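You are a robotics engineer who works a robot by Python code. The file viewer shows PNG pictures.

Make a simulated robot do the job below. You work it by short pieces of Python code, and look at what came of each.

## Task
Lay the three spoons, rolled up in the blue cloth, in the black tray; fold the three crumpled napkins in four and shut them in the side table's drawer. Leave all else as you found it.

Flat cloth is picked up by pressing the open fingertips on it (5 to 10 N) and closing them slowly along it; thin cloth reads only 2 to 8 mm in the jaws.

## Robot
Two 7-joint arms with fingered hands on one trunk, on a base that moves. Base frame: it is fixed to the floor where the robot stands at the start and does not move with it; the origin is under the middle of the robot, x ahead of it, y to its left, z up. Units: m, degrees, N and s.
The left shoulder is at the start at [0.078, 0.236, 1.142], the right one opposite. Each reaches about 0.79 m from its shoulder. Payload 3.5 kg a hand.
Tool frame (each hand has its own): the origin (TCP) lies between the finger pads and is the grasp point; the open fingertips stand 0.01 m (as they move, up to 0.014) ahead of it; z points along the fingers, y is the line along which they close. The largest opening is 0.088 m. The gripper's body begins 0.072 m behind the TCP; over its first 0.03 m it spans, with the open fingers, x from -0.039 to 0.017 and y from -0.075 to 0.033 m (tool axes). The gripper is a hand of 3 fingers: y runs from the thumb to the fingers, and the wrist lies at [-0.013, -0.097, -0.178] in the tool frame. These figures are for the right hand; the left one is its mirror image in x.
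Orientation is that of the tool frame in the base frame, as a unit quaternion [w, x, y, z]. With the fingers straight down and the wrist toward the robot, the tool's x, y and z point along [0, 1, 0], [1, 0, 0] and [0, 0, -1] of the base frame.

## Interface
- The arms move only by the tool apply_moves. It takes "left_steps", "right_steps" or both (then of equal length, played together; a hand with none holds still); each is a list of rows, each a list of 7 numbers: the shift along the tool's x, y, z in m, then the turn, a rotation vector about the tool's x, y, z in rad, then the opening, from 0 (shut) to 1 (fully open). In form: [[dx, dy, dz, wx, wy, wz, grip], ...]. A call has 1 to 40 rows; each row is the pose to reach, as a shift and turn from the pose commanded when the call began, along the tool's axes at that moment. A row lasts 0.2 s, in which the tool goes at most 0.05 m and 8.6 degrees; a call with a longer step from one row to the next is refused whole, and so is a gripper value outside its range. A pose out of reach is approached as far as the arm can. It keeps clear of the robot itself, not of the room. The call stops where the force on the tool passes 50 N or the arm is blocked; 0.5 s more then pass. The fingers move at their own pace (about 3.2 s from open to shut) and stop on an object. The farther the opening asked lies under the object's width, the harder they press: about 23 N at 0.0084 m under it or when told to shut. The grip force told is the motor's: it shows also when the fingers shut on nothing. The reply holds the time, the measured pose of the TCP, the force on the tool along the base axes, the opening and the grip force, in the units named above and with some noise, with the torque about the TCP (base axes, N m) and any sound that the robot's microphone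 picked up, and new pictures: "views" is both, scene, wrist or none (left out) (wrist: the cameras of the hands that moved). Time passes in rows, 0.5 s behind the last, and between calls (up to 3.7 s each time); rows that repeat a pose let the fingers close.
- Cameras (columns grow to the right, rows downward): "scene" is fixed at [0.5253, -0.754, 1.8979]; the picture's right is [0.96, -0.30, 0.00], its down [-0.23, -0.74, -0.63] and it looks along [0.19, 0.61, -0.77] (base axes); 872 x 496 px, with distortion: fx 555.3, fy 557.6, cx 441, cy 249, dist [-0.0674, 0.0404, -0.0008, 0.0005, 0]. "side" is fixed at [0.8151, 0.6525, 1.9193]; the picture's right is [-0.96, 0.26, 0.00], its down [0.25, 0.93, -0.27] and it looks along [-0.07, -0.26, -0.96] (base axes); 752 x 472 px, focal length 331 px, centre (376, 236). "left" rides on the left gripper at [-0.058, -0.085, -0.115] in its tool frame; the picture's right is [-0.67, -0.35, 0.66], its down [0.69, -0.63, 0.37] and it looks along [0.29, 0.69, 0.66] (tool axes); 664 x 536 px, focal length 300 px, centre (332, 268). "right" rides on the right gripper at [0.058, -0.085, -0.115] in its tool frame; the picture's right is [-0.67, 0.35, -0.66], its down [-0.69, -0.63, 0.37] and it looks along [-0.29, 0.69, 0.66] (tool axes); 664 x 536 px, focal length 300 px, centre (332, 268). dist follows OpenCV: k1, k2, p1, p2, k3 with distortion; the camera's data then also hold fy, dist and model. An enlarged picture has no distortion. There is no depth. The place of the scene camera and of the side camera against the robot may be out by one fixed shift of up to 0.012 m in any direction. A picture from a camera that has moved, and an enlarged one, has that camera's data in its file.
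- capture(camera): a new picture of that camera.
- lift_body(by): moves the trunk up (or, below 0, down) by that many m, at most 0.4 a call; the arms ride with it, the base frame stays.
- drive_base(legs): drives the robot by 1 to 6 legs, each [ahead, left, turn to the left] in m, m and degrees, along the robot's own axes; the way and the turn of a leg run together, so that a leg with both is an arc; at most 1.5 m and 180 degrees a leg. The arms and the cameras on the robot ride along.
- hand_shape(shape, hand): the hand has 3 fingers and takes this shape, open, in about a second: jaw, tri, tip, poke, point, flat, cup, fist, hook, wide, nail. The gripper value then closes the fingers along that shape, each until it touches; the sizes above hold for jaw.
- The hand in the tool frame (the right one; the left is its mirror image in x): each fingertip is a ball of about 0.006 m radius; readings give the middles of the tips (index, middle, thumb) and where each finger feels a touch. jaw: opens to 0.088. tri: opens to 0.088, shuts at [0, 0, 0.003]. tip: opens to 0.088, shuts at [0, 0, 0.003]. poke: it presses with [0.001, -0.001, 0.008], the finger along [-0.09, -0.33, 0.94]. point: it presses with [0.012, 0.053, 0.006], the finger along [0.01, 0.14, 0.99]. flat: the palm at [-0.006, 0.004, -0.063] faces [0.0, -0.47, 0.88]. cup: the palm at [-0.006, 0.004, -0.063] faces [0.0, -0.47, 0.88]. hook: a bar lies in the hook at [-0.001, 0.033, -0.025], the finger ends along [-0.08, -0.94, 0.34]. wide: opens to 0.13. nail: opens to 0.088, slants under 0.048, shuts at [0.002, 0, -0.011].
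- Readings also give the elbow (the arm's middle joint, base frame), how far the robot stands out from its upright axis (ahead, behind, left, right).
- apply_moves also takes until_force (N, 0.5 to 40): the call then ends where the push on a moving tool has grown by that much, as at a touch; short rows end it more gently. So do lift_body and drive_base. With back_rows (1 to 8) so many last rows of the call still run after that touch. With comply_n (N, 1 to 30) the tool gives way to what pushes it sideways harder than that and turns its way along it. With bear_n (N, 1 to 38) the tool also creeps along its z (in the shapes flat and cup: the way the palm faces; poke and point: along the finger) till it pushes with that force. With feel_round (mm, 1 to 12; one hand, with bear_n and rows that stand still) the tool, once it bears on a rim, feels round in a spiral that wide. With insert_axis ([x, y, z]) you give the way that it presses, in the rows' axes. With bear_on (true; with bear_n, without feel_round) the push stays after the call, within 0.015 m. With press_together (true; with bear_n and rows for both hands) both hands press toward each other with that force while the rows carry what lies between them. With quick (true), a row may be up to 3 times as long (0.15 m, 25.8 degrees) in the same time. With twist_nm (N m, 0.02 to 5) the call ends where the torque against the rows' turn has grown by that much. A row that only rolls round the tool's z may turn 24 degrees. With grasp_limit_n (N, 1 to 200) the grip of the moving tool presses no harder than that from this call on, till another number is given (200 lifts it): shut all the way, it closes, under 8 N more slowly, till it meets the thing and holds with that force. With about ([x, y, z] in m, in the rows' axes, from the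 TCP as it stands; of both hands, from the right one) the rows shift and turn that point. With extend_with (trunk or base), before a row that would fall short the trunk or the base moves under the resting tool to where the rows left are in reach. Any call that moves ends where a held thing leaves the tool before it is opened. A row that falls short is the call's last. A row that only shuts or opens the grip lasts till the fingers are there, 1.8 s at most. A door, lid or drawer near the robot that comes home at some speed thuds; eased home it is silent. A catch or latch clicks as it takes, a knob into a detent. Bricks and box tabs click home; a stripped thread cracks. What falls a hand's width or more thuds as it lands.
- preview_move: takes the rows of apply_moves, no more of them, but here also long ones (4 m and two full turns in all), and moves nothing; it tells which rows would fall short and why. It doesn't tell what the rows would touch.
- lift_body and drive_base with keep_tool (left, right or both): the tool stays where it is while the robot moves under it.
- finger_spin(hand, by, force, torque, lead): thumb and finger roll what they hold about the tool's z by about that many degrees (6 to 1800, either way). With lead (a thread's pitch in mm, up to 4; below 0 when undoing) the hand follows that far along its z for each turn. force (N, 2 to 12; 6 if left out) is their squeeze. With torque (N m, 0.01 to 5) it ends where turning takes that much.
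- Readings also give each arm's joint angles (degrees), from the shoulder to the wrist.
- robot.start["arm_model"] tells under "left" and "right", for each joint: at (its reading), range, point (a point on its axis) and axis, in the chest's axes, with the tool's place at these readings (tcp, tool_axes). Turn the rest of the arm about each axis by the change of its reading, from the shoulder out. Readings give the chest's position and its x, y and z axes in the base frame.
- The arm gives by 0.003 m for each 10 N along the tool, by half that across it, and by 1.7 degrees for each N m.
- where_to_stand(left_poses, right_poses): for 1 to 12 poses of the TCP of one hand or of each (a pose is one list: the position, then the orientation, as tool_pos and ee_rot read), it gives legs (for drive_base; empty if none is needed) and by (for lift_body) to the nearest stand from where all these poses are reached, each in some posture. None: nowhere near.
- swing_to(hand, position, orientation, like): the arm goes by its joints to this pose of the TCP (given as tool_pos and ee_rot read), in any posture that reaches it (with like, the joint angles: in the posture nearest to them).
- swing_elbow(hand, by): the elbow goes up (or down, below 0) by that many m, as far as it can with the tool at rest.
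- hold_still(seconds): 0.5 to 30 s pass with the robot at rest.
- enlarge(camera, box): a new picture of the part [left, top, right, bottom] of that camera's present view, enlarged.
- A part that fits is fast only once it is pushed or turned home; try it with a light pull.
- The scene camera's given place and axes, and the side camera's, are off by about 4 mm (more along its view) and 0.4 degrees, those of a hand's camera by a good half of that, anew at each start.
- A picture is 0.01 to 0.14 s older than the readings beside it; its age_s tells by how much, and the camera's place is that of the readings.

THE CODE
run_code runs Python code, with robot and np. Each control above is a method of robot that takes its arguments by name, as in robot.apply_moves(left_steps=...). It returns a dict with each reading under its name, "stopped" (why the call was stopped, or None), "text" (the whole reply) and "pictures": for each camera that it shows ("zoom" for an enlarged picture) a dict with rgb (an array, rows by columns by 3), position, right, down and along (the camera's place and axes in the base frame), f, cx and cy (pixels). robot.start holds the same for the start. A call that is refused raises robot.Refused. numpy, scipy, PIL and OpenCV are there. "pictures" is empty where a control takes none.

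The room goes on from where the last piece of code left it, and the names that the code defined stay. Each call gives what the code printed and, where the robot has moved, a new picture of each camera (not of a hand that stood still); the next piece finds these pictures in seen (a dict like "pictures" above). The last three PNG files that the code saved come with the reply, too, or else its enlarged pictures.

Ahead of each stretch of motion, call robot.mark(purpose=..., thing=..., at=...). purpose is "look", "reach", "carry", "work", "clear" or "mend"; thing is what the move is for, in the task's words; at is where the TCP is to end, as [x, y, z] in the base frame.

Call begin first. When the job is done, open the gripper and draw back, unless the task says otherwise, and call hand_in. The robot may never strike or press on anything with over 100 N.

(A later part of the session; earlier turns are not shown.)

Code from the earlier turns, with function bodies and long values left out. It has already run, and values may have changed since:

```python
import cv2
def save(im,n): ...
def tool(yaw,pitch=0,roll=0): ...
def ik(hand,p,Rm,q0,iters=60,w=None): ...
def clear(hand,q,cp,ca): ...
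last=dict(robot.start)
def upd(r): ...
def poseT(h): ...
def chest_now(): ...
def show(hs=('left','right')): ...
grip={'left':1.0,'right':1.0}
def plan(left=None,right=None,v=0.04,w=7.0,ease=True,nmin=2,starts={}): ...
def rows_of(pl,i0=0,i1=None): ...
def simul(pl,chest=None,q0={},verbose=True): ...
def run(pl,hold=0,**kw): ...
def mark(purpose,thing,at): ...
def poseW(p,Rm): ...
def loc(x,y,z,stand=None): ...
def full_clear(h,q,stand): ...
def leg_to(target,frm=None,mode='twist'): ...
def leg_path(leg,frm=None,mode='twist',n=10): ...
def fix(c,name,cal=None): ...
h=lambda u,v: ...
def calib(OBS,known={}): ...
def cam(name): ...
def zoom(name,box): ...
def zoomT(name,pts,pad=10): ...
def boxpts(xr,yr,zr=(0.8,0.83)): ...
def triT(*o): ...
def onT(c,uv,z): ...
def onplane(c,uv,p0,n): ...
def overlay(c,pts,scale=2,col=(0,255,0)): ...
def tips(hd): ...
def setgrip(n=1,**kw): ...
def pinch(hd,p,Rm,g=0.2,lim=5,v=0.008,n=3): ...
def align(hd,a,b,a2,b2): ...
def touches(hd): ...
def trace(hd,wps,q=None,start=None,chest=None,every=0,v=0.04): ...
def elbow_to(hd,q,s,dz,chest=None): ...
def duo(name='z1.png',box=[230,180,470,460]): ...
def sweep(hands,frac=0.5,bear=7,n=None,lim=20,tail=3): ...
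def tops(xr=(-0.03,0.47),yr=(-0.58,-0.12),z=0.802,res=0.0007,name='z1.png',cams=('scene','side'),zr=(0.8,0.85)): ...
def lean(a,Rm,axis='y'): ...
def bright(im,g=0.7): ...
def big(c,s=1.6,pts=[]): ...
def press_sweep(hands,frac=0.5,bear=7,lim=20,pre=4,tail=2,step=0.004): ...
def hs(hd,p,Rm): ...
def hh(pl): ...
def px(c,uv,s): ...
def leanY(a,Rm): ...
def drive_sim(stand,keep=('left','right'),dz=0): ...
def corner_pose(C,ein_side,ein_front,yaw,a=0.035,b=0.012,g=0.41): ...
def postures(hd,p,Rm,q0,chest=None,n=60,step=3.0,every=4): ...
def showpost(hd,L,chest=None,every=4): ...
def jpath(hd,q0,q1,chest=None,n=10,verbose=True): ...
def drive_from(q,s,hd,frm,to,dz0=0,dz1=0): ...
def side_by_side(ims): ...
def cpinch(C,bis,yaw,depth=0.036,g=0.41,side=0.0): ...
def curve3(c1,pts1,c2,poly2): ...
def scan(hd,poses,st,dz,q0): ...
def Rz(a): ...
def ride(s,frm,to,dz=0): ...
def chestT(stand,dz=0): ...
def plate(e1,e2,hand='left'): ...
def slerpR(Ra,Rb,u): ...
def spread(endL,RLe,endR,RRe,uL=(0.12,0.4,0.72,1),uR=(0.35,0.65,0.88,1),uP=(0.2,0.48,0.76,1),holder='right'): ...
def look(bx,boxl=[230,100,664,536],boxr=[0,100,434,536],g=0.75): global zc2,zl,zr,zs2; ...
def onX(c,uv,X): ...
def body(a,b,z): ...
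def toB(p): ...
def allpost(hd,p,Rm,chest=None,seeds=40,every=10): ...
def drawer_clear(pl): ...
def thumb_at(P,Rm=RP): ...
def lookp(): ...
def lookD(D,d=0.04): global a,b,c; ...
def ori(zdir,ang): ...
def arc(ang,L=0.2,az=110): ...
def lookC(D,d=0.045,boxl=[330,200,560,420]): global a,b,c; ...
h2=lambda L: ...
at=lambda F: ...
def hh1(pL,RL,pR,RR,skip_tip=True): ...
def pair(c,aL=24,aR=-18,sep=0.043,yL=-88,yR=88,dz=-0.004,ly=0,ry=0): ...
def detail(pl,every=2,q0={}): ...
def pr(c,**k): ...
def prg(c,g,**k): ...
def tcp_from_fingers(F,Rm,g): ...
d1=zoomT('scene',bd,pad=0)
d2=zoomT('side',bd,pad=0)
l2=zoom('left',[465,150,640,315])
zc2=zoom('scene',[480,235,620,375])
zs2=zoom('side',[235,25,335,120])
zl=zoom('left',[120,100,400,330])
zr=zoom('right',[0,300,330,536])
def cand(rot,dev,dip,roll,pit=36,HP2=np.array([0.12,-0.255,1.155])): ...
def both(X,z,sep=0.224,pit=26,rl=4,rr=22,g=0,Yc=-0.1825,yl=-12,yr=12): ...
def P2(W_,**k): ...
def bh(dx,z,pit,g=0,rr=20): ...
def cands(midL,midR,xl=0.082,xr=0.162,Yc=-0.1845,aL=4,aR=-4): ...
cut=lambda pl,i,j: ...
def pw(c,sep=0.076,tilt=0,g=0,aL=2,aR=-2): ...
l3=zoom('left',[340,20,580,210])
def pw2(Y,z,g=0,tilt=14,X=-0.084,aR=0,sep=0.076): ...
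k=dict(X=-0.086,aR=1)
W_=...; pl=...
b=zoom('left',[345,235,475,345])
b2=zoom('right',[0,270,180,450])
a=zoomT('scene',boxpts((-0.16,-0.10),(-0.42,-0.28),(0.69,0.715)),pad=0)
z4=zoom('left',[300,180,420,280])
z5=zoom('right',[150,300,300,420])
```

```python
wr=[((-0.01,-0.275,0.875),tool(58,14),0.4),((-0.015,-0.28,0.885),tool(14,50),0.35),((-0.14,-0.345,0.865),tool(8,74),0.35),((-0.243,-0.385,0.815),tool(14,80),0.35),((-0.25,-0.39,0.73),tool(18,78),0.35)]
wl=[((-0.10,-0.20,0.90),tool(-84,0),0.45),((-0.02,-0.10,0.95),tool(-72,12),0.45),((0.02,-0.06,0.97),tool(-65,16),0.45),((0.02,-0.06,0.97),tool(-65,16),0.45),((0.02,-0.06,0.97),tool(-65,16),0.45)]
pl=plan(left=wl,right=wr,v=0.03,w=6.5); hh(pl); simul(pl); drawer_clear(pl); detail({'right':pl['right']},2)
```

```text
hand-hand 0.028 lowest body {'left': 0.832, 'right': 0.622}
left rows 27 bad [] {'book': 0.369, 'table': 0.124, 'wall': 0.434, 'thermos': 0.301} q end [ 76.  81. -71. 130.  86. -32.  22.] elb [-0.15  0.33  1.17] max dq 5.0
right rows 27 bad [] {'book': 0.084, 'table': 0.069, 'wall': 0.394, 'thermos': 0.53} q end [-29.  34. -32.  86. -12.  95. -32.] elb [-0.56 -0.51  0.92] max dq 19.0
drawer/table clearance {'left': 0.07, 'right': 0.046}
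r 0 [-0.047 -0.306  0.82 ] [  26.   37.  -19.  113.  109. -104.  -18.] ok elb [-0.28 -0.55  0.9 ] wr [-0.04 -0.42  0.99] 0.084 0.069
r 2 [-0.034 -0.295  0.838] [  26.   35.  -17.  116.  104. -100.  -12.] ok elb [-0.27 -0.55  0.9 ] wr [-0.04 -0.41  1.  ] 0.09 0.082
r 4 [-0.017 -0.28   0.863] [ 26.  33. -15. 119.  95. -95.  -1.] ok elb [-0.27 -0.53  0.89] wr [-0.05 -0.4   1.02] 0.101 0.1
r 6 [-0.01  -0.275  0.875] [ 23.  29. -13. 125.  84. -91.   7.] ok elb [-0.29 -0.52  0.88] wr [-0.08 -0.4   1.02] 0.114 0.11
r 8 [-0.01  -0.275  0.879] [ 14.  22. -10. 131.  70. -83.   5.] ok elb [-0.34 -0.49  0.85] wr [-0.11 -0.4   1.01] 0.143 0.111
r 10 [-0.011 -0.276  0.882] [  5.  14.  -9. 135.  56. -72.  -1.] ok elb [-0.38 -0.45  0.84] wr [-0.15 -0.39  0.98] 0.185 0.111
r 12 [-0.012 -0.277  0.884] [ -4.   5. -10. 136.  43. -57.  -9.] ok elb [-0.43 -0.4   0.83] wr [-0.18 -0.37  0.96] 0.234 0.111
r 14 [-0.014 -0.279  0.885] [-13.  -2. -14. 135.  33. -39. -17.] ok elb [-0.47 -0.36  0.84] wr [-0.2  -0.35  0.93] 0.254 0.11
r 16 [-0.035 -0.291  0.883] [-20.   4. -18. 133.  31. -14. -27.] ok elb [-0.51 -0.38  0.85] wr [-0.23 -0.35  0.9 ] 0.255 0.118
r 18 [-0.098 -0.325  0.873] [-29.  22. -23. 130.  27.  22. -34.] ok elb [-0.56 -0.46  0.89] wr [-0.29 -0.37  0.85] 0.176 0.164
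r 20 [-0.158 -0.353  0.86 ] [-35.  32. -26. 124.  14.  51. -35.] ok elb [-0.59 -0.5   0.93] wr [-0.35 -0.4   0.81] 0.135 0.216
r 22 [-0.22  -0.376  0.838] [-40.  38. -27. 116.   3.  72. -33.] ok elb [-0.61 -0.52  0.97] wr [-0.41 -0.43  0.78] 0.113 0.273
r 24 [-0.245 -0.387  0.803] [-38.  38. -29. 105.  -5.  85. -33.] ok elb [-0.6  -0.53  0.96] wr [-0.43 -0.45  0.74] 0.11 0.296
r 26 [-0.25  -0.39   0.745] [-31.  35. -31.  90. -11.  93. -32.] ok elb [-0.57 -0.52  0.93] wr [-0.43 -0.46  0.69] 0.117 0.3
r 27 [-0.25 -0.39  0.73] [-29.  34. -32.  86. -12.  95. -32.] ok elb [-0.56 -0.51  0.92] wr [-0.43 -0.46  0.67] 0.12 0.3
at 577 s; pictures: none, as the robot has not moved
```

```python
wr=[((-0.01,-0.305,0.875),tool(60,14),0.4),((-0.015,-0.33,0.885),tool(18,50),0.35),((-0.14,-0.36,0.865),tool(10,74),0.35),((-0.243,-0.385,0.815),tool(14,80),0.35),((-0.25,-0.39,0.73),tool(18,78),0.35)]
wl=[((-0.10,-0.21,0.89),tool(-85,0),0.45),((-0.03,-0.11,0.94),tool(-76,8),0.45),((0.0,-0.08,0.96),tool(-70,14),0.45),((0.012,-0.068,0.967),tool(-67,16),0.45),((0.015,-0.065,0.968),tool(-66,16),0.45)]
pl=plan(left=wl,right=wr,v=0.027,w=6); hh(pl); res=simul(pl); drawer_clear(pl)
cp,ca=chest_now(); q=np.array(last['right_joint angles'],float); ey=[]
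for p_,r_ in zip(pl['right'][0],pl['right'][1]):
    q,ok=ik('right',ca.T@(p_-cp),ca.T@r_.as_matrix(),q); ey.append(clear('right',q,cp,ca)[1][3][1])
print('elbow Y max',round(max(ey),3))
if max(ey)<-0.39:
    mark('reach',"side table's drawer handle",(-0.216,-0.378,0.7235))
    run(pl); show()
    bd=boxpts((-0.24,0.01),(-0.56,-0.15),(0.69,0.74))
    d1=zoomT('scene',bd,pad=0); d2=zoomT('side',bd,pad=0); save(side_by_side([bright(d1['rgb'],0.75),bright(d2['rgb'],0.75)]),'z1.png')
    save(side_by_side([bright(zoom('left',[380,60,664,380])['rgb'],0.85),bright(overlay(cam('right'),[(-0.226,-0.378,0.726)]+tips('right'),1),0.7)]),'z2.png')
```

```text
hand-hand 0.028 lowest body {'left': 0.832, 'right': 0.622}
left rows 29 bad [] {'book': 0.369, 'table': 0.124, 'wall': 0.438, 'thermos': 0.304} q end [ 76.  80. -71. 130.  85. -32.  22.] elb [-0.14  0.33  1.16] max dq 5.0
right rows 29 bad [] {'book': 0.066, 'table': 0.069, 'wall': 0.376, 'thermos': 0.552} q end [-24.  40. -42.  86.  -5.  99. -41.] elb [-0.54 -0.54  0.92] max dq 38.0
drawer/table clearance {'left': 0.07, 'right': 0.045}
elbow Y max -0.374
at 577 s; pictures: none, as the robot has not moved
```

```python
import itertools
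def evalr(wr):
    pl=plan(right=wr,v=0.027,w=6); q=np.array(last['right_joint angles'],float); ey=[];qs=[];bk=9;bad=0
    for p_,r_ in zip(pl['right'][0],pl['right'][1]):
        q,ok=ik('right',ca.T@(p_-cp),ca.T@r_.as_matrix(),q); c_,pts=clear('right',q,cp,ca); ey.append(pts[3][1]); qs.append(q); bk=min(bk,c_['book']); bad+=not ok
    return round(max(ey),3),int(np.abs(np.diff(qs,axis=0)).max()),bk,bad,q.round(0)
out=[]
for Y2,yaw2,p2,X2 in itertools.product((-0.30,-0.34),(12,25,38),(50,62),(-0.015,-0.05)):
    wr=[((-0.015,-0.305,0.875),tool(62,16),0.4),((X2,Y2,0.885),tool(yaw2,p2),0.35),((-0.14,-0.36,0.865),tool(8+yaw2*0.3,74),0.35),((-0.243,-0.385,0.815),tool(14,80),0.35),((-0.25,-0.39,0.73),tool(18,78),0.35)]
    print(Y2,yaw2,p2,X2,evalr(wr))
```

```text
-0.3 12 50 -0.015 (np.float64(-0.323), 21, 0.08, 0, array([-26.,  38., -38.,  86.,  -8.,  97., -37.]))
-0.3 12 50 -0.05 (np.float64(-0.326), 25, 0.077, 0, array([-26.,  38., -38.,  86.,  -7.,  97., -38.]))
-0.3 12 62 -0.015 (np.float64(-0.346), 24, 0.058, 0, array([-24.,  41., -43.,  86.,  -4.,  99., -42.]))
-0.3 12 62 -0.05 (np.float64(-0.35), 32, 0.058, 0, array([-24.,  41., -43.,  86.,  -4.,  99., -42.]))
-0.3 25 50 -0.015 (np.float64(-0.253), 30, 0.084, 6, array([ -24.,  -21.,   43.,   86.,  162., -126.,  -84.]))
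-0.3 25 50 -0.05 (np.float64(-0.253), 28, 0.084, 6, array([ -24.,  -21.,   43.,   86.,  162., -126.,  -84.]))
-0.3 25 62 -0.015 (np.float64(-0.253), 17, 0.084, 6, array([ -24.,  -21.,   43.,   86.,  162., -126.,  -84.]))
-0.3 25 62 -0.05 (np.float64(-0.253), 17, 0.084, 6, array([ -24.,  -21.,   43.,   86.,  162., -126.,  -84.]))
-0.3 38 50 -0.015 (np.float64(-0.254), 15, 0.084, 6, array([ -24.,  -21.,   43.,   86.,  162., -126.,  -84.]))
-0.3 38 50 -0.05 (np.float64(-0.255), 15, 0.084, 6, array([ -24.,  -21.,   43.,   86.,  162., -126.,  -84.]))
-0.3 38 62 -0.015 (np.float64(-0.254), 12, 0.084, 6, array([ -24.,  -21.,   43.,   86.,  162., -126.,  -84.]))
-0.3 38 62 -0.05 (np.float64(-0.254), 12, 0.084, 6, array([ -24.,  -21.,   43.,   86.,  162., -126.,  -84.]))
-0.34 12 50 -0.015 (np.float64(-0.344), 29, 0.067, 0, array([-25.,  40., -41.,  86.,  -5.,  99., -40.]))
-0.34 12 50 -0.05 (np.float64(-0.35), 38, 0.064, 0, array([-25.,  40., -42.,  86.,  -5.,  99., -41.]))
-0.34 12 62 -0.015 (np.float64(-0.252), 17, 0.084, 6, array([ -24.,  -21.,   43.,   86.,  162., -126.,  -84.]))
-0.34 12 62 -0.05 (np.float64(-0.252), 21, 0.084, 6, array([ -24.,  -21.,   43.,   86.,  162., -126.,  -84.]))
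-0.34 25 50 -0.015 (np.float64(-0.253), 21, 0.084, 6, array([ -24.,  -21.,   43.,   86.,  162., -126.,  -84.]))
-0.34 25 50 -0.05 (np.float64(-0.253), 20, 0.084, 6, array([ -24.,  -21.,   43.,   86.,  162., -126.,  -84.]))
-0.34 25 62 -0.015 (np.float64(-0.253), 13, 0.084, 6, array([ -24.,  -21.,   43.,   86.,  162., -126.,  -84.]))
-0.34 25 62 -0.05 (np.float64(-0.253), 14, 0.084, 6, array([ -24.,  -21.,   43.,   86.,  162., -126.,  -84.]))
-0.34 38 50 -0.015 (np.float64(-0.253), 12, 0.084, 6, array([ -24.,  -21.,   43.,   86.,  162., -126.,  -84.]))
-0.34 38 50 -0.05 (np.float64(-0.253), 12, 0.084, 6, array([ -24.,  -21.,   43.,   86.,  162., -126.,  -84.]))
-0.34 38 62 -0.015 (np.float64(-0.254), 9, 0.084, 6, array([ -24.,  -21.,   43.,   86.,  162., -126.,  -84.]))
-0.34 38 62 -0.05 (np.float64(-0.254), 10, 0.084, 6, array([ -24.,  -21.,   43.,   86.,  162., -126.,  -84.]))
at 577 s; pictures: none, as the robot has not moved
```

```python
res_=[]
for Y2,yaw2,p2,yaw3,Y3 in itertools.product((-0.35,-0.39),(-10,0,6),(42,58),(0,8),(-0.38,)):
    wr=[((-0.015,-0.315,0.875),tool(55,14),0.4),((-0.02,Y2,0.885),tool(yaw2,p2),0.35),((-0.14,Y3,0.865),tool(yaw3,74),0.35),((-0.243,-0.385,0.815),tool(14,80),0.35),((-0.25,-0.39,0.73),tool(18,78),0.35)]
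    print(Y2,yaw2,p2,yaw3,evalr(wr))
```

```text
-0.35 -10 42 0 (np.float64(-0.289), 15, 0.083, 0, array([-35.,  18., -11.,  85., -34.,  93., -13.]))
-0.35 -10 42 8 (np.float64(-0.298), 15, 0.083, 0, array([-34.,  20., -14.,  85., -31.,  93., -15.]))
-0.35 -10 58 0 (np.float64(-0.272), 12, 0.083, 0, array([-32.,  29., -24.,  85., -19.,  93., -25.]))
-0.35 -10 58 8 (np.float64(-0.272), 13, 0.083, 0, array([-31.,  30., -25.,  85., -18.,  94., -26.]))
-0.35 0 42 0 (np.float64(-0.334), 17, 0.083, 0, array([-33.,  26., -21.,  85., -23.,  93., -22.]))
-0.35 0 42 8 (np.float64(-0.331), 17, 0.083, 0, array([-32.,  28., -23.,  85., -20.,  93., -24.]))
-0.35 0 58 0 (np.float64(-0.332), 14, 0.083, 0, array([-29.,  34., -32.,  86., -12.,  95., -32.]))
-0.35 0 58 8 (np.float64(-0.334), 15, 0.083, 0, array([-28.,  35., -33.,  86., -11.,  96., -33.]))
-0.35 6 42 0 (np.float64(-0.357), 18, 0.083, 0, array([-31.,  31., -27.,  85., -17.,  94., -27.]))
-0.35 6 42 8 (np.float64(-0.359), 19, 0.083, 0, array([-30.,  32., -29.,  85., -15.,  94., -30.]))
-0.35 6 58 0 (np.float64(-0.36), 17, 0.083, 0, array([-27.,  37., -37.,  86.,  -8.,  97., -37.]))
-0.35 6 58 8 (np.float64(-0.36), 18, 0.082, 0, array([-26.,  38., -38.,  86.,  -8.,  97., -38.]))
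-0.39 -10 42 0 (np.float64(-0.304), 16, 0.084, 0, array([-34.,  23., -17.,  85., -27.,  93., -19.]))
-0.39 -10 42 8 (np.float64(-0.313), 15, 0.084, 0, array([-33.,  25., -20.,  85., -24.,  93., -21.]))
-0.39 -10 58 0 (np.float64(-0.296), 13, 0.083, 0, array([-30.,  32., -29.,  85., -15.,  94., -30.]))
-0.39 -10 58 8 (np.float64(-0.296), 14, 0.083, 0, array([-30.,  33., -30.,  86., -14.,  95., -30.]))
-0.39 0 42 0 (np.float64(-0.351), 18, 0.084, 0, array([-31.,  31., -27.,  85., -17.,  94., -28.]))
-0.39 0 42 8 (np.float64(-0.35), 19, 0.084, 0, array([-30.,  32., -29.,  85., -15.,  94., -30.]))
-0.39 0 58 0 (np.float64(-0.351), 18, 0.084, 0, array([-27.,  37., -37.,  86.,  -8.,  97., -37.]))
-0.39 0 58 8 (np.float64(-0.351), 19, 0.083, 0, array([-27.,  38., -38.,  86.,  -8.,  97., -37.]))
-0.39 6 42 0 (np.float64(-0.369), 21, 0.084, 0, array([-29.,  35., -33.,  86., -12.,  95., -33.]))
-0.39 6 42 8 (np.float64(-0.376), 24, 0.084, 0, array([-28.,  36., -35.,  86., -10.,  96., -35.]))
-0.39 6 58 0 (np.float64(-0.37), 29, 0.079, 0, array([-25.,  39., -40.,  86.,  -6.,  98., -39.]))
-0.39 6 58 8 (np.float64(-0.37), 28, 0.075, 0, array([-26.,  39., -39.,  86.,  -6.,  98., -39.]))
at 577 s; pictures: none, as the robot has not moved
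```

```python
wr=[((-0.015,-0.315,0.875),tool(55,14),0.4),((-0.02,-0.39,0.885),tool(6,42),0.35),((-0.14,-0.385,0.865),tool(2,74),0.35),((-0.243,-0.385,0.815),tool(14,80),0.35),((-0.25,-0.39,0.73),tool(18,78),0.35)]
pl=plan(left=wl,right=wr,v=[0.027,0.027,0.02,0.024,0.022],w=6); hh(pl); res=simul(pl); drawer_clear(pl)
mark('reach',"side table's drawer handle",(-0.216,-0.378,0.7235))
run(pl); show()
bd=boxpts((-0.24,0.01),(-0.56,-0.15),(0.69,0.74))
d1=zoomT('scene',bd,pad=0); d2=zoomT('side',bd,pad=0); save(side_by_side([bright(d1['rgb'],0.75),bright(d2['rgb'],0.75)]),'z1.png')
l4=zoom('left',[400,120,664,400]); r4=cam('right')
save(side_by_side([bright(l4['rgb'],0.85),bright(overlay(r4,[(-0.226,-0.378,0.726)]+tips('right'),1),0.7)]),'z2.png')
```

```text
hand-hand 0.028 lowest body {'left': 0.832, 'right': 0.622}
left rows 32 bad [] {'book': 0.369, 'table': 0.124, 'wall': 0.438, 'thermos': 0.304} q end [ 76.  80. -71. 130.  85. -32.  22.] elb [-0.14  0.33  1.16] max dq 4.0
right rows 32 bad [] {'book': 0.084, 'table': 0.069, 'wall': 0.394, 'thermos': 0.557} q end [-28.  35. -33.  86. -11.  96. -33.] elb [-0.56 -0.52  0.92] max dq 19.0
drawer/table clearance {'left': 0.07, 'right': 0.045}
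t 583.7 stand [-0.421 -0.14  -4.7  ] stopped None
left [ 0.0154 -0.0628  0.9665] ypr [-66.   16.4  -0.3] w 0.0385 gf 0.2 F [-1.  -0.1 -4. ] q [76, 80, -71, 130, 85, -31, 21] elb [-0.15  0.33  1.16] {'book': 0.639, 'table': 0.197, 'wall': 0.441, 'thermos': 0.307}
right [-0.2502 -0.3893  0.7317] ypr [18.9 78.  -1.1] w 0.0317 gf 0.0 F [-2.9 -2.9  0.8] q [-33, 26, -21, 86, -22, 92, -22] elb [-0.58 -0.48  0.92] {'book': 0.158, 'table': 0.302, 'wall': 0.468, 'thermos': 0.824}
  | left joints allow a turn about the tool's z of: [0.0, 0.0]
  | right joints allow a turn about the tool's z of: [280.0, -140.0]
at 584 s; pictures: scene, right, left, side, z1.png, z2.png
```

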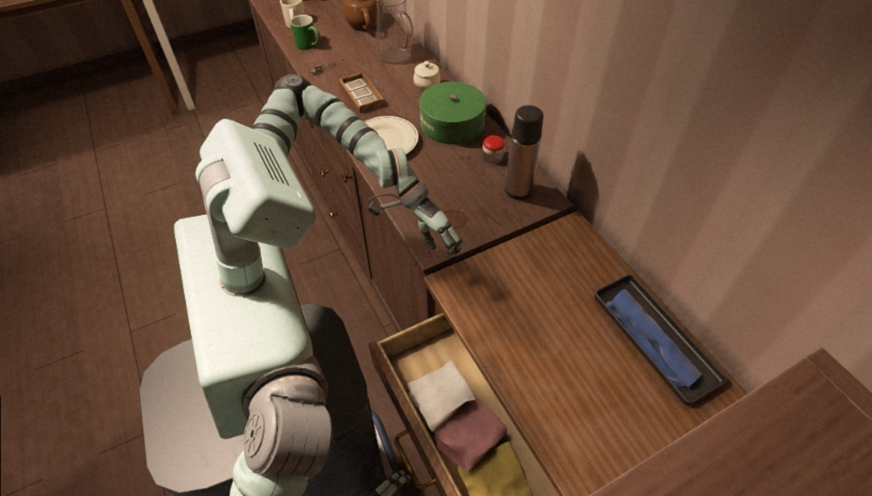

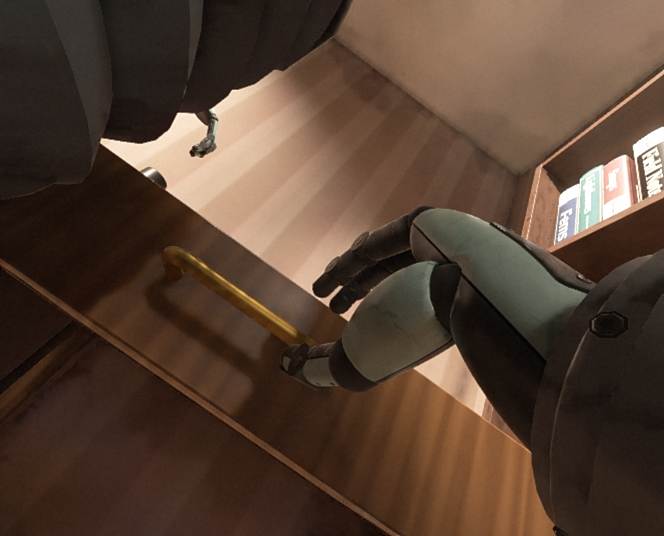

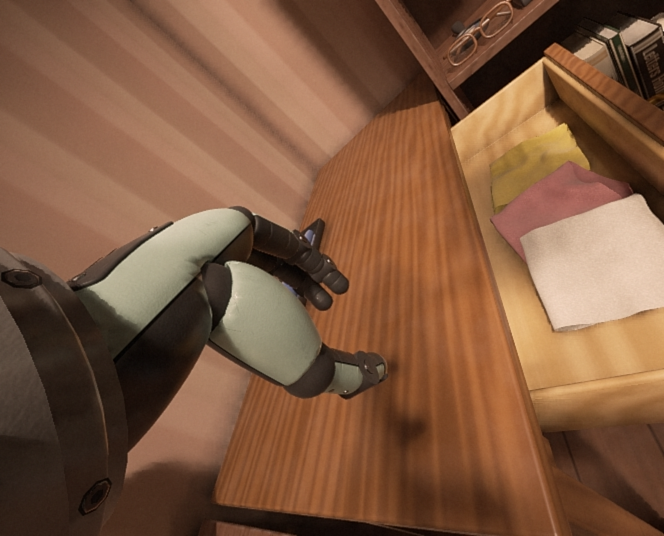

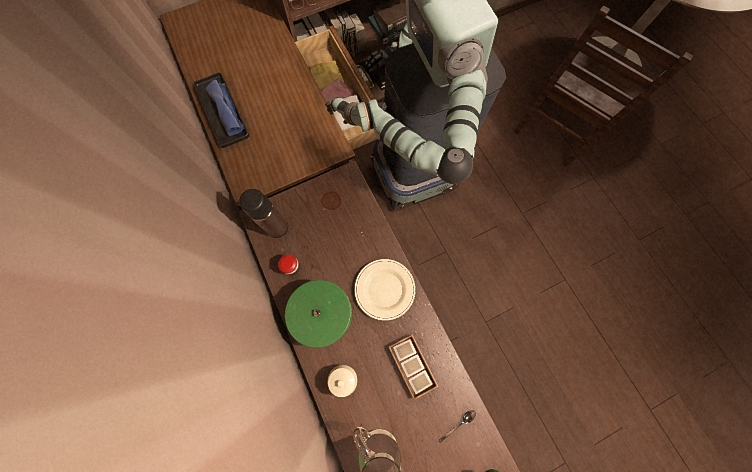

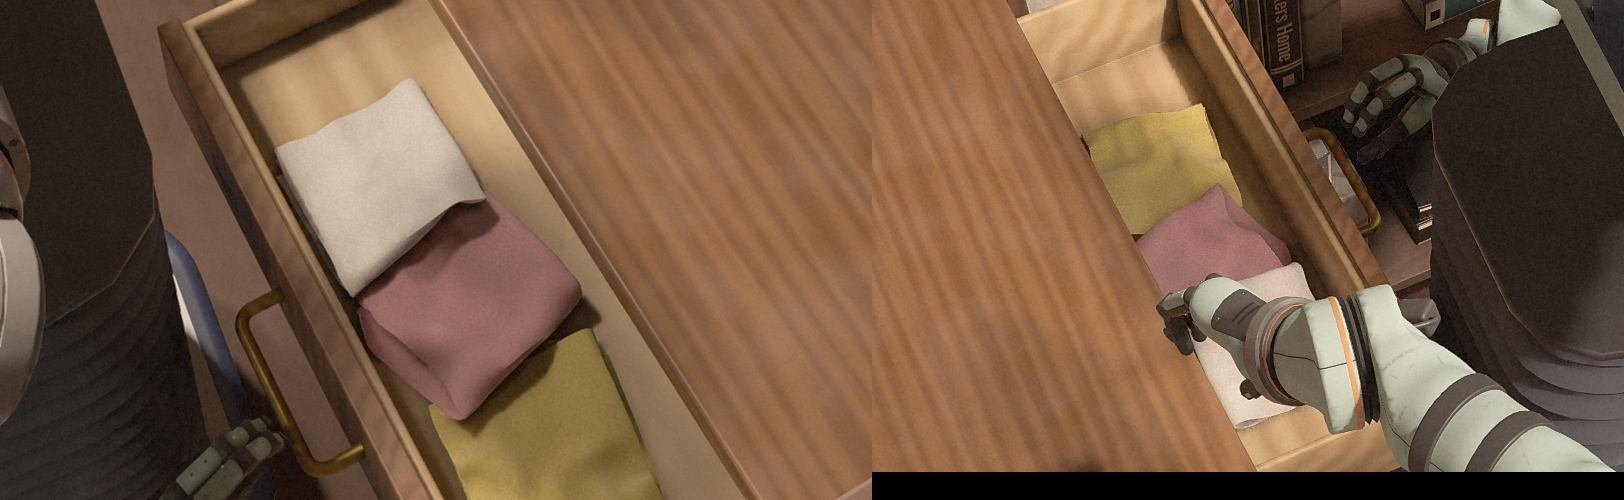

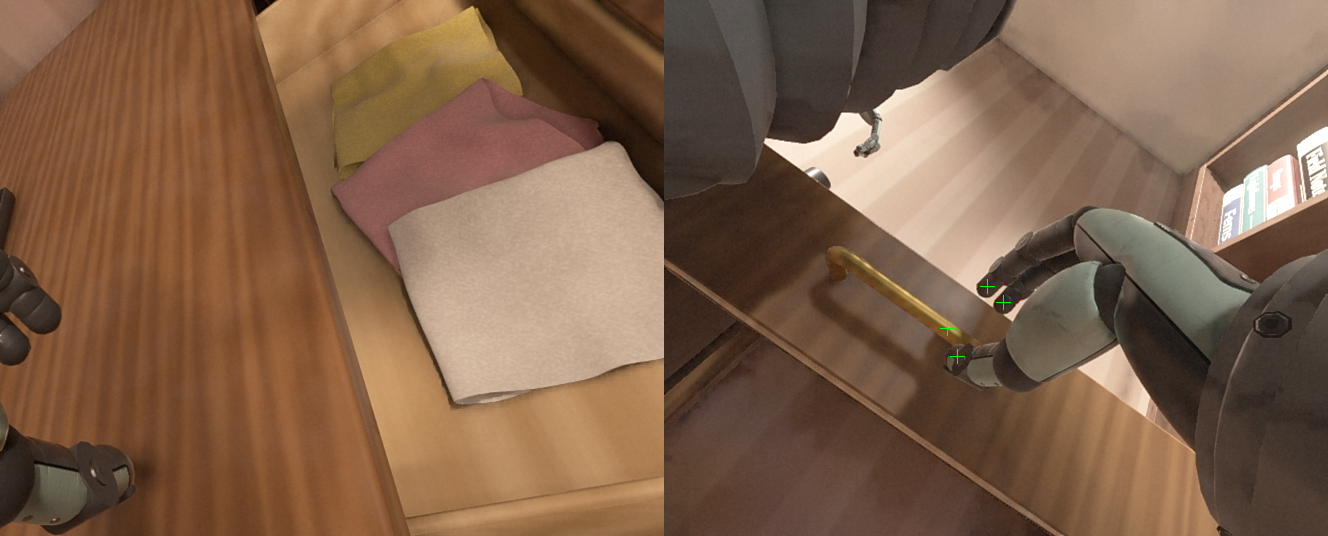

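```python
Rh=tool(20,78)
pl=plan(right=[((-0.234,-0.384,0.7245),Rh,0.35),((-0.218,-0.378,0.7235),Rh,0.33)],v=0.008,w=4)
rw=rows_of(pl); e=rw['right_steps'][-1][:6]; rw['right_steps']+=[e+[0.0]]*3
r=upd(robot.apply_moves(**rw,grasp_limit_n=25)); grip['right']=0; show()
p_,R_=poseT('right')
if 0.004<last['right_gripper_width']<0.02 and not last['stopped']:
    mark('work',"shut the side table's drawer",(-0.006,-0.378,0.7255))
    pl=plan(right=[((-0.028,p_[1],0.725),R_,0)],v=0.012,w=4); simul(pl)
    run(pl,comply_n=10); show()
    bd=boxpts((-0.06,0.03),(-0.64,-0.08),(0.68,0.80))
    d1=zoomT('scene',bd,pad=0); save(bright(d1['rgb'],0.7),'z1.png')
```

```text
t 587.8 stand [-0.421 -0.14  -4.7  ] stopped None
left [ 0.0156 -0.0633  0.966 ] ypr [-66.   16.4  -0.3] w 0.0385 gf 0.0 F [-1.7  0.4 -3.8] q [76, 81, -71, 131, 85, -31, 22] elb [-0.15  0.33  1.16] {'book': 0.639, 'table': 0.196, 'wall': 0.441, 'thermos': 0.307}
right [-0.2159 -0.3779  0.7219] ypr [20.4 77.8 -0.3] w 0.0007 gf 23.0 F [ 3.1 -2.   0. ] q [-28, 26, -22, 84, -22, 88, -19] elb [-0.56 -0.48  0.9 ] {'book': 0.156, 'table': 0.267, 'wall': 0.466, 'thermos': 0.793}
  | right_touch: [[0.0047, 0.0064, -0.0027], -, [0.0009, -0.0021, -0.0034]]
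  | right joints allow a turn about the tool's z of: [280.0, -130.0]
at 588 s; pictures: scene, right, side
```

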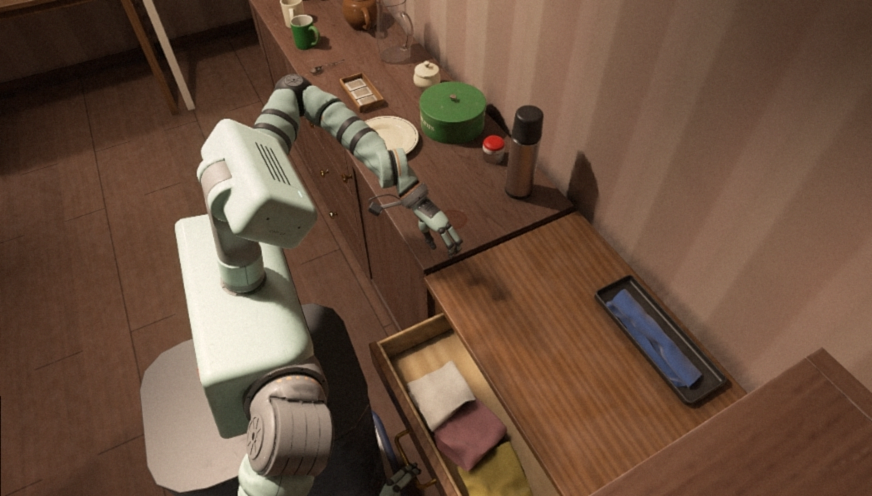

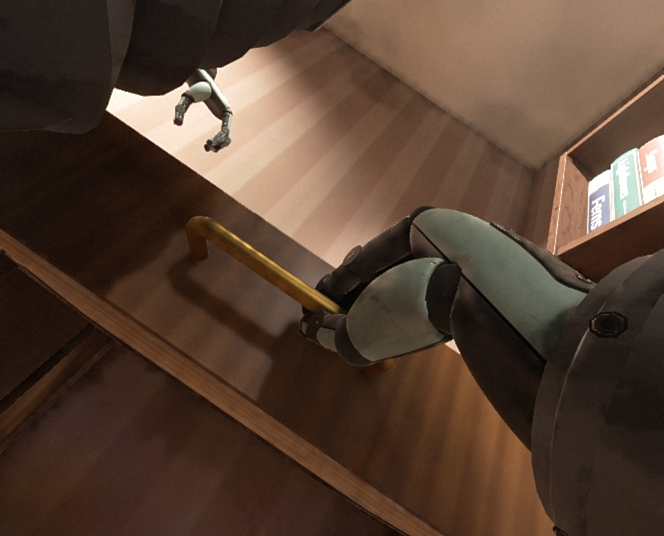

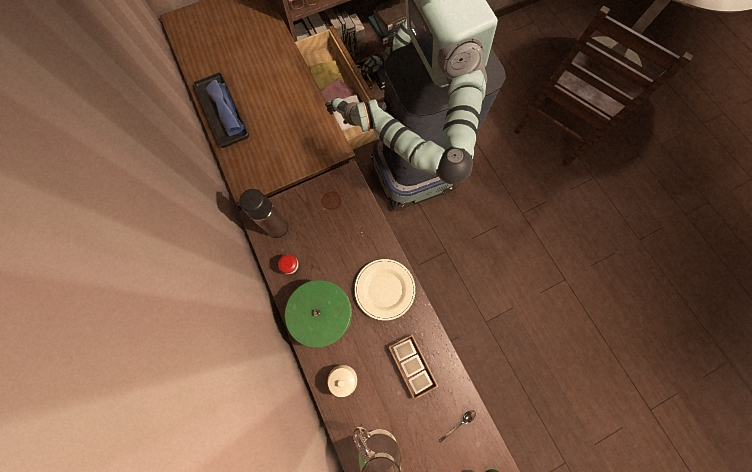

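```python
mark('work',"shut the side table's drawer",(-0.006,-0.378,0.7255))
p_,R_=poseT('right')
pl=plan(right=[((-0.035,p_[1],0.724),R_,0)],v=0.012,w=4); simul(pl); drawer_clear(pl)
run(pl,comply_n=10); show()
bd=boxpts((-0.06,0.03),(-0.64,-0.08),(0.68,0.80))
d1=zoomT('scene',bd,pad=0); save(bright(d1['rgb'],0.7),'z1.png'); save(bright(zoom('right',[170,180,430,400])['rgb'],0.6),'z2.png')
```

```text
right rows 17 bad [] {'book': 0.153, 'table': 0.084, 'wall': 0.463, 'thermos': 0.663} q end [ -4.  22. -20.  74. -13.  70.  -8.] elb [-0.43 -0.48  0.85] max dq 2.0
drawer/table clearance {'right': -0.04}
t 591.7 stand [-0.421 -0.14  -4.7  ] stopped None
left [ 0.0147 -0.0634  0.9665] ypr [-66.   16.4  -0.3] w 0.0385 gf 0.0 F [-1.5 -0.6 -1.9] q [76, 80, -71, 131, 85, -31, 21] elb [-0.15  0.33  1.16] {'book': 0.638, 'table': 0.197, 'wall': 0.441, 'thermos': 0.308}
right [-0.0407 -0.3777  0.7236] ypr [20.6 77.9 -0.4] w 0.0 gf 23.3 F [-13.8  -0.5  -2.4] q [-5, 22, -20, 76, -13, 70, -8] elb [-0.44 -0.48  0.85] {'book': 0.155, 'table': 0.091, 'wall': 0.465, 'thermos': 0.667}
  | right_touch: [-, -, [0.0002, -0.0075, -0.0248]]
  | right joints allow a turn about the tool's z of: [80.0, -130.0]
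at 592 s; pictures: scene, right, side, z1.png, z2.png
```

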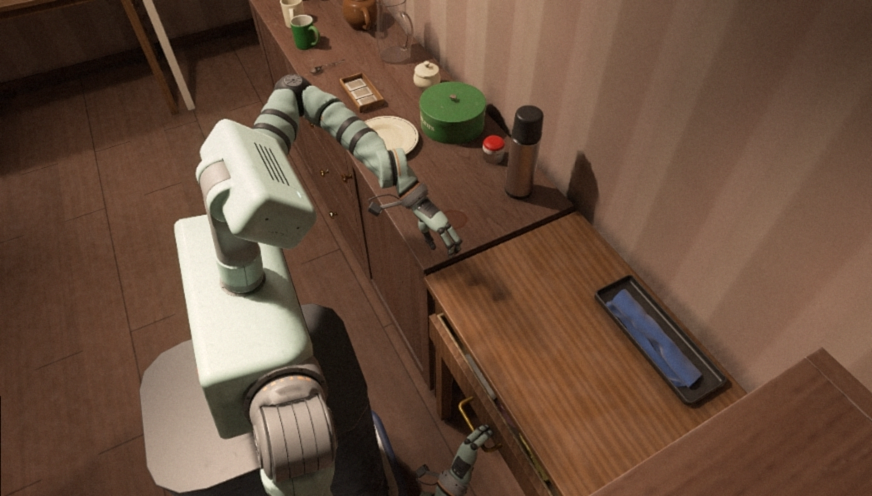

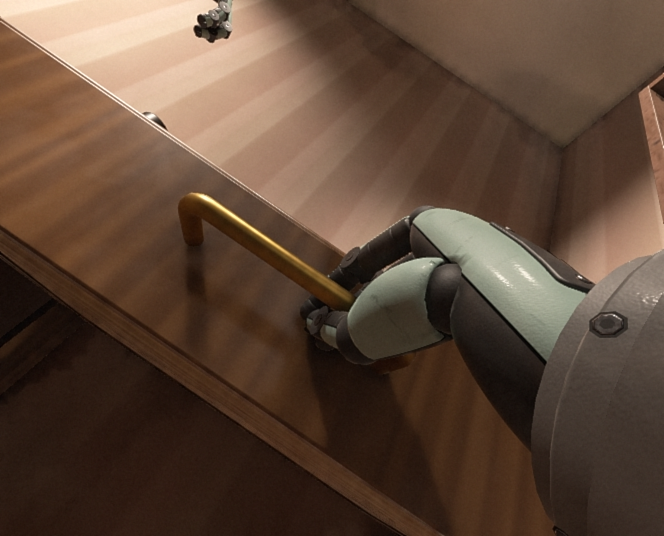

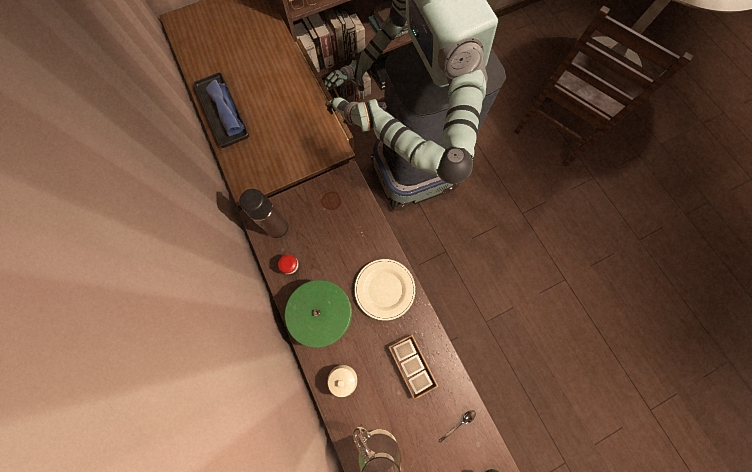

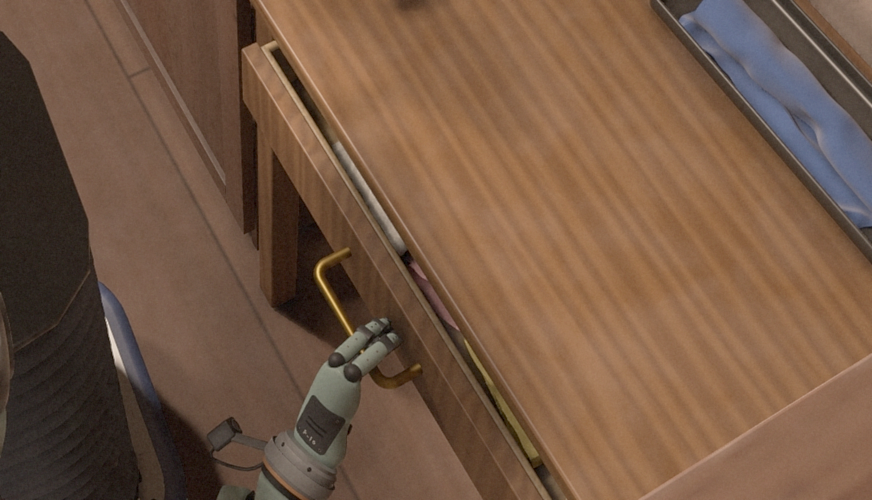

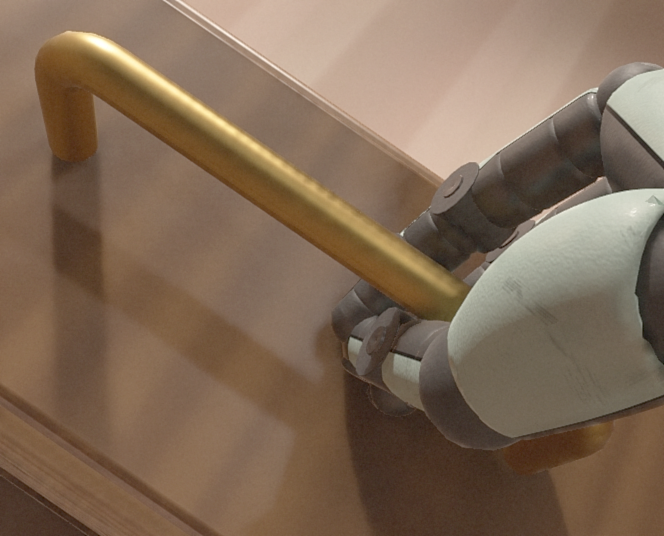

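```python
p_,R_=poseT('right')
d=R_.T@np.array([1.0,0,0])
rows=[list(d*s)+[0,0,0,0.0] for s in np.r_[np.arange(0.005,0.041,0.005),np.arange(0.043,0.0625,0.0025)]]
r=upd(robot.apply_moves(right_steps=rows,until_force=11)); show(); print([l for l in last['text'].split('\n') if 'sound' in l or 'click' in l or 'thud' in l])
d1=zoomT('scene',bd,pad=0); save(bright(d1['rgb'],0.7),'z1.png')
```

```text
t 595.7 stand [-0.421 -0.14  -4.7  ] stopped stopped in row 16 (right hand): the force on the tool changed by as much as was asked; the commanded pose now lies on the row's line, as far along as the tool got
left [ 0.015  -0.0631  0.9663] ypr [-66.   16.4  -0.3] w 0.0385 gf 0.0 F [-2.2 -0.2 -1.5] q [76, 81, -71, 131, 85, -31, 22] elb [-0.15  0.33  1.16] {'book': 0.639, 'table': 0.196, 'wall': 0.441, 'thermos': 0.307}
right [ 0.0145 -0.3774  0.7228] ypr [20.5 78.2 -0.1] w 0.0 gf 23.0 F [-8.8 -1.3  0.7] q [4, 20, -20, 67, -12, 70, -7] elb [-0.39 -0.48  0.84] {'book': 0.16, 'table': 0.036, 'wall': 0.47, 'thermos': 0.631}
  | right_touch: [-, -, [0.0011, -0.0068, -0.025]]
  | right joints allow a turn about the tool's z of: [80.0, -130.0]
  | heard: thud
  | stopped in row 16 (right hand): the force on the tool changed by as much as was asked; the commanded pose now lies on the row's line, as far along as the tool got
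['heard: thud']
at 596 s; pictures: scene, right, side, z1.png
```

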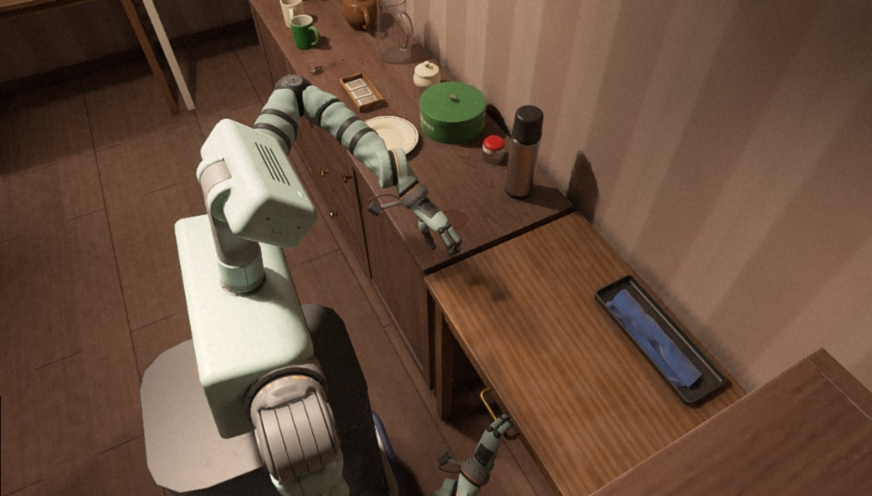

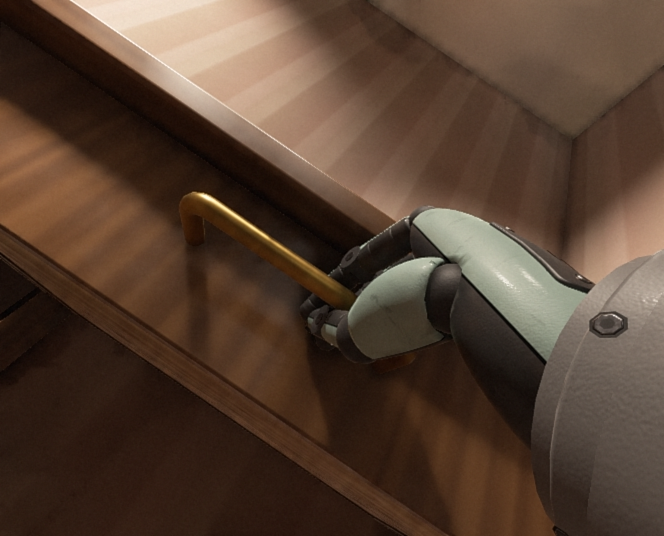

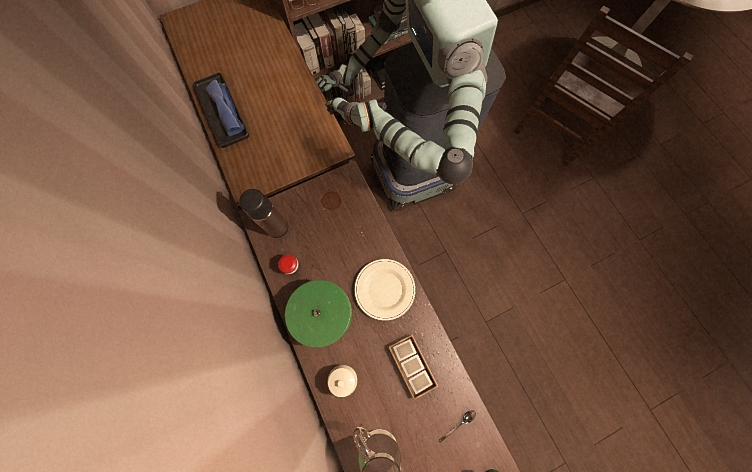

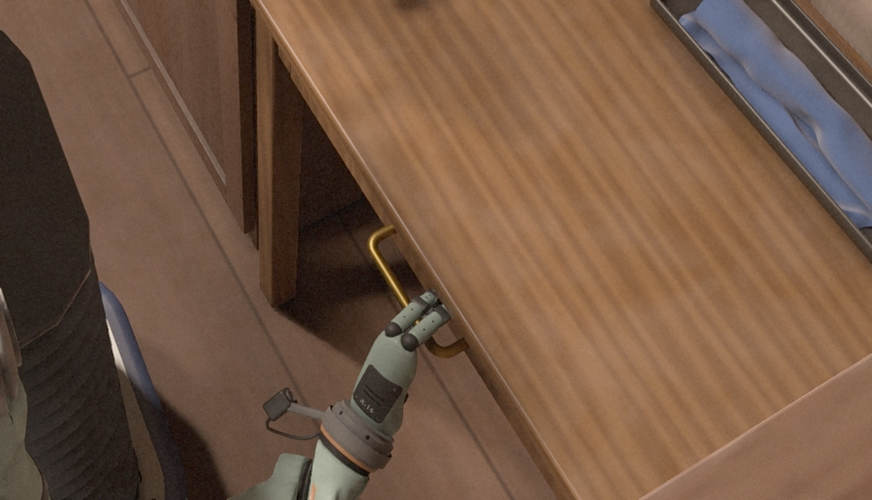

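```python
p_,R_=poseT('right'); print(p_, last['right_gripper_width'], grip)
mark('clear',"side table's drawer handle",(-0.12,-0.41,0.735))
zt=R_[:,2].copy(); zt[2]=0; zt/=np.linalg.norm(zt)
r=upd(robot.apply_moves(right_steps=[list(R_.T@np.array([-0.004,0,0.0005]))+[0,0,0,0.1],list(R_.T@np.array([-0.008,0,0.001]))+[0,0,0,0.25],list(R_.T@np.array([-0.009,0,0.001]))+[0,0,0,0.38],list(R_.T@np.array([-0.009,0,0.001]))+[0,0,0,0.38]])); grip['right']=0.38
show()
if last['right_gripper_width']>0.025:
    p_,R_=poseT('right')
    pl=plan(right=[(p_-zt*0.045,R_,0.38),((-0.12,-0.41,0.735),R_,0.5)],v=[0.012,0.022],w=4); simul(pl); run(pl); show()
s0=robot.start['pictures']['scene']['rgb']; s1=cam('scene')['rgb']; t0=robot.start['pictures']['side']['rgb']; t1=cam('side')['rgb']
save(side_by_side([s0,s1]),'z1.png'); save(side_by_side([t0,t1]),'z2.png')
up=lambda im:cv2.resize(bright(im[360:460,450:550],0.6),None,fx=6,fy=6,interpolation=cv2.INTER_CUBIC)
save(side_by_side([up(s0),up(s1)]),'z3.png')
```

```text
[ 0.0145 -0.3774  0.7228] 0.0 {'left': 0.45, 'right': 0.0}
t 596.9 stand [-0.421 -0.14  -4.7  ] stopped None
left [ 0.0153 -0.0632  0.9659] ypr [-66.   16.4  -0.3] w 0.0385 gf 0.0 F [-1.  -1.9 -1.8] q [76, 81, -71, 131, 85, -31, 22] elb [-0.15  0.33  1.16] {'book': 0.639, 'table': 0.196, 'wall': 0.441, 'thermos': 0.307}
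right [ 0.0066 -0.378   0.7253] ypr [20.4 78.  -0.2] w 0.0335 gf 0.1 F [-4.1 -2.7 -0.7] q [3, 21, -20, 70, -12, 69, -6] elb [-0.4  -0.48  0.84] {'book': 0.158, 'table': 0.044, 'wall': 0.468, 'thermos': 0.636}
  | right_touch: [-, [-0.0128, 0.0195, 0.009], -]
  | right joints allow a turn about the tool's z of: [80.0, -130.0]
right rows 10 bad [] {'book': 0.135, 'table': 0.042, 'wall': 0.445, 'thermos': 0.636} q end [-16.  27. -19.  83. -14.  77. -10.] elb [-0.5  -0.5   0.88] max dq 3.0
t 599.3 stand [-0.421 -0.14  -4.7  ] stopped None
left [ 0.0151 -0.0633  0.9662] ypr [-66.   16.4  -0.3] w 0.0385 gf 0.1 F [-0.5 -1.1 -2.2] q [76, 80, -71, 131, 85, -31, 21] elb [-0.15  0.33  1.16] {'book': 0.639, 'table': 0.196, 'wall': 0.441, 'thermos': 0.307}
right [-0.1199 -0.4098  0.7365] ypr [20.5 77.8 -0.2] w 0.0428 gf 0.0 F [-1.7 -3.  -0.1] q [-17, 28, -18, 84, -14, 76, -9] elb [-0.51 -0.5   0.88] {'book': 0.135, 'table': 0.171, 'wall': 0.445, 'thermos': 0.743}
  | right joints allow a turn about the tool's z of: [100.0, -130.0]
at 599 s; pictures: scene, right, side, z1.png, z2.png, z3.png
```

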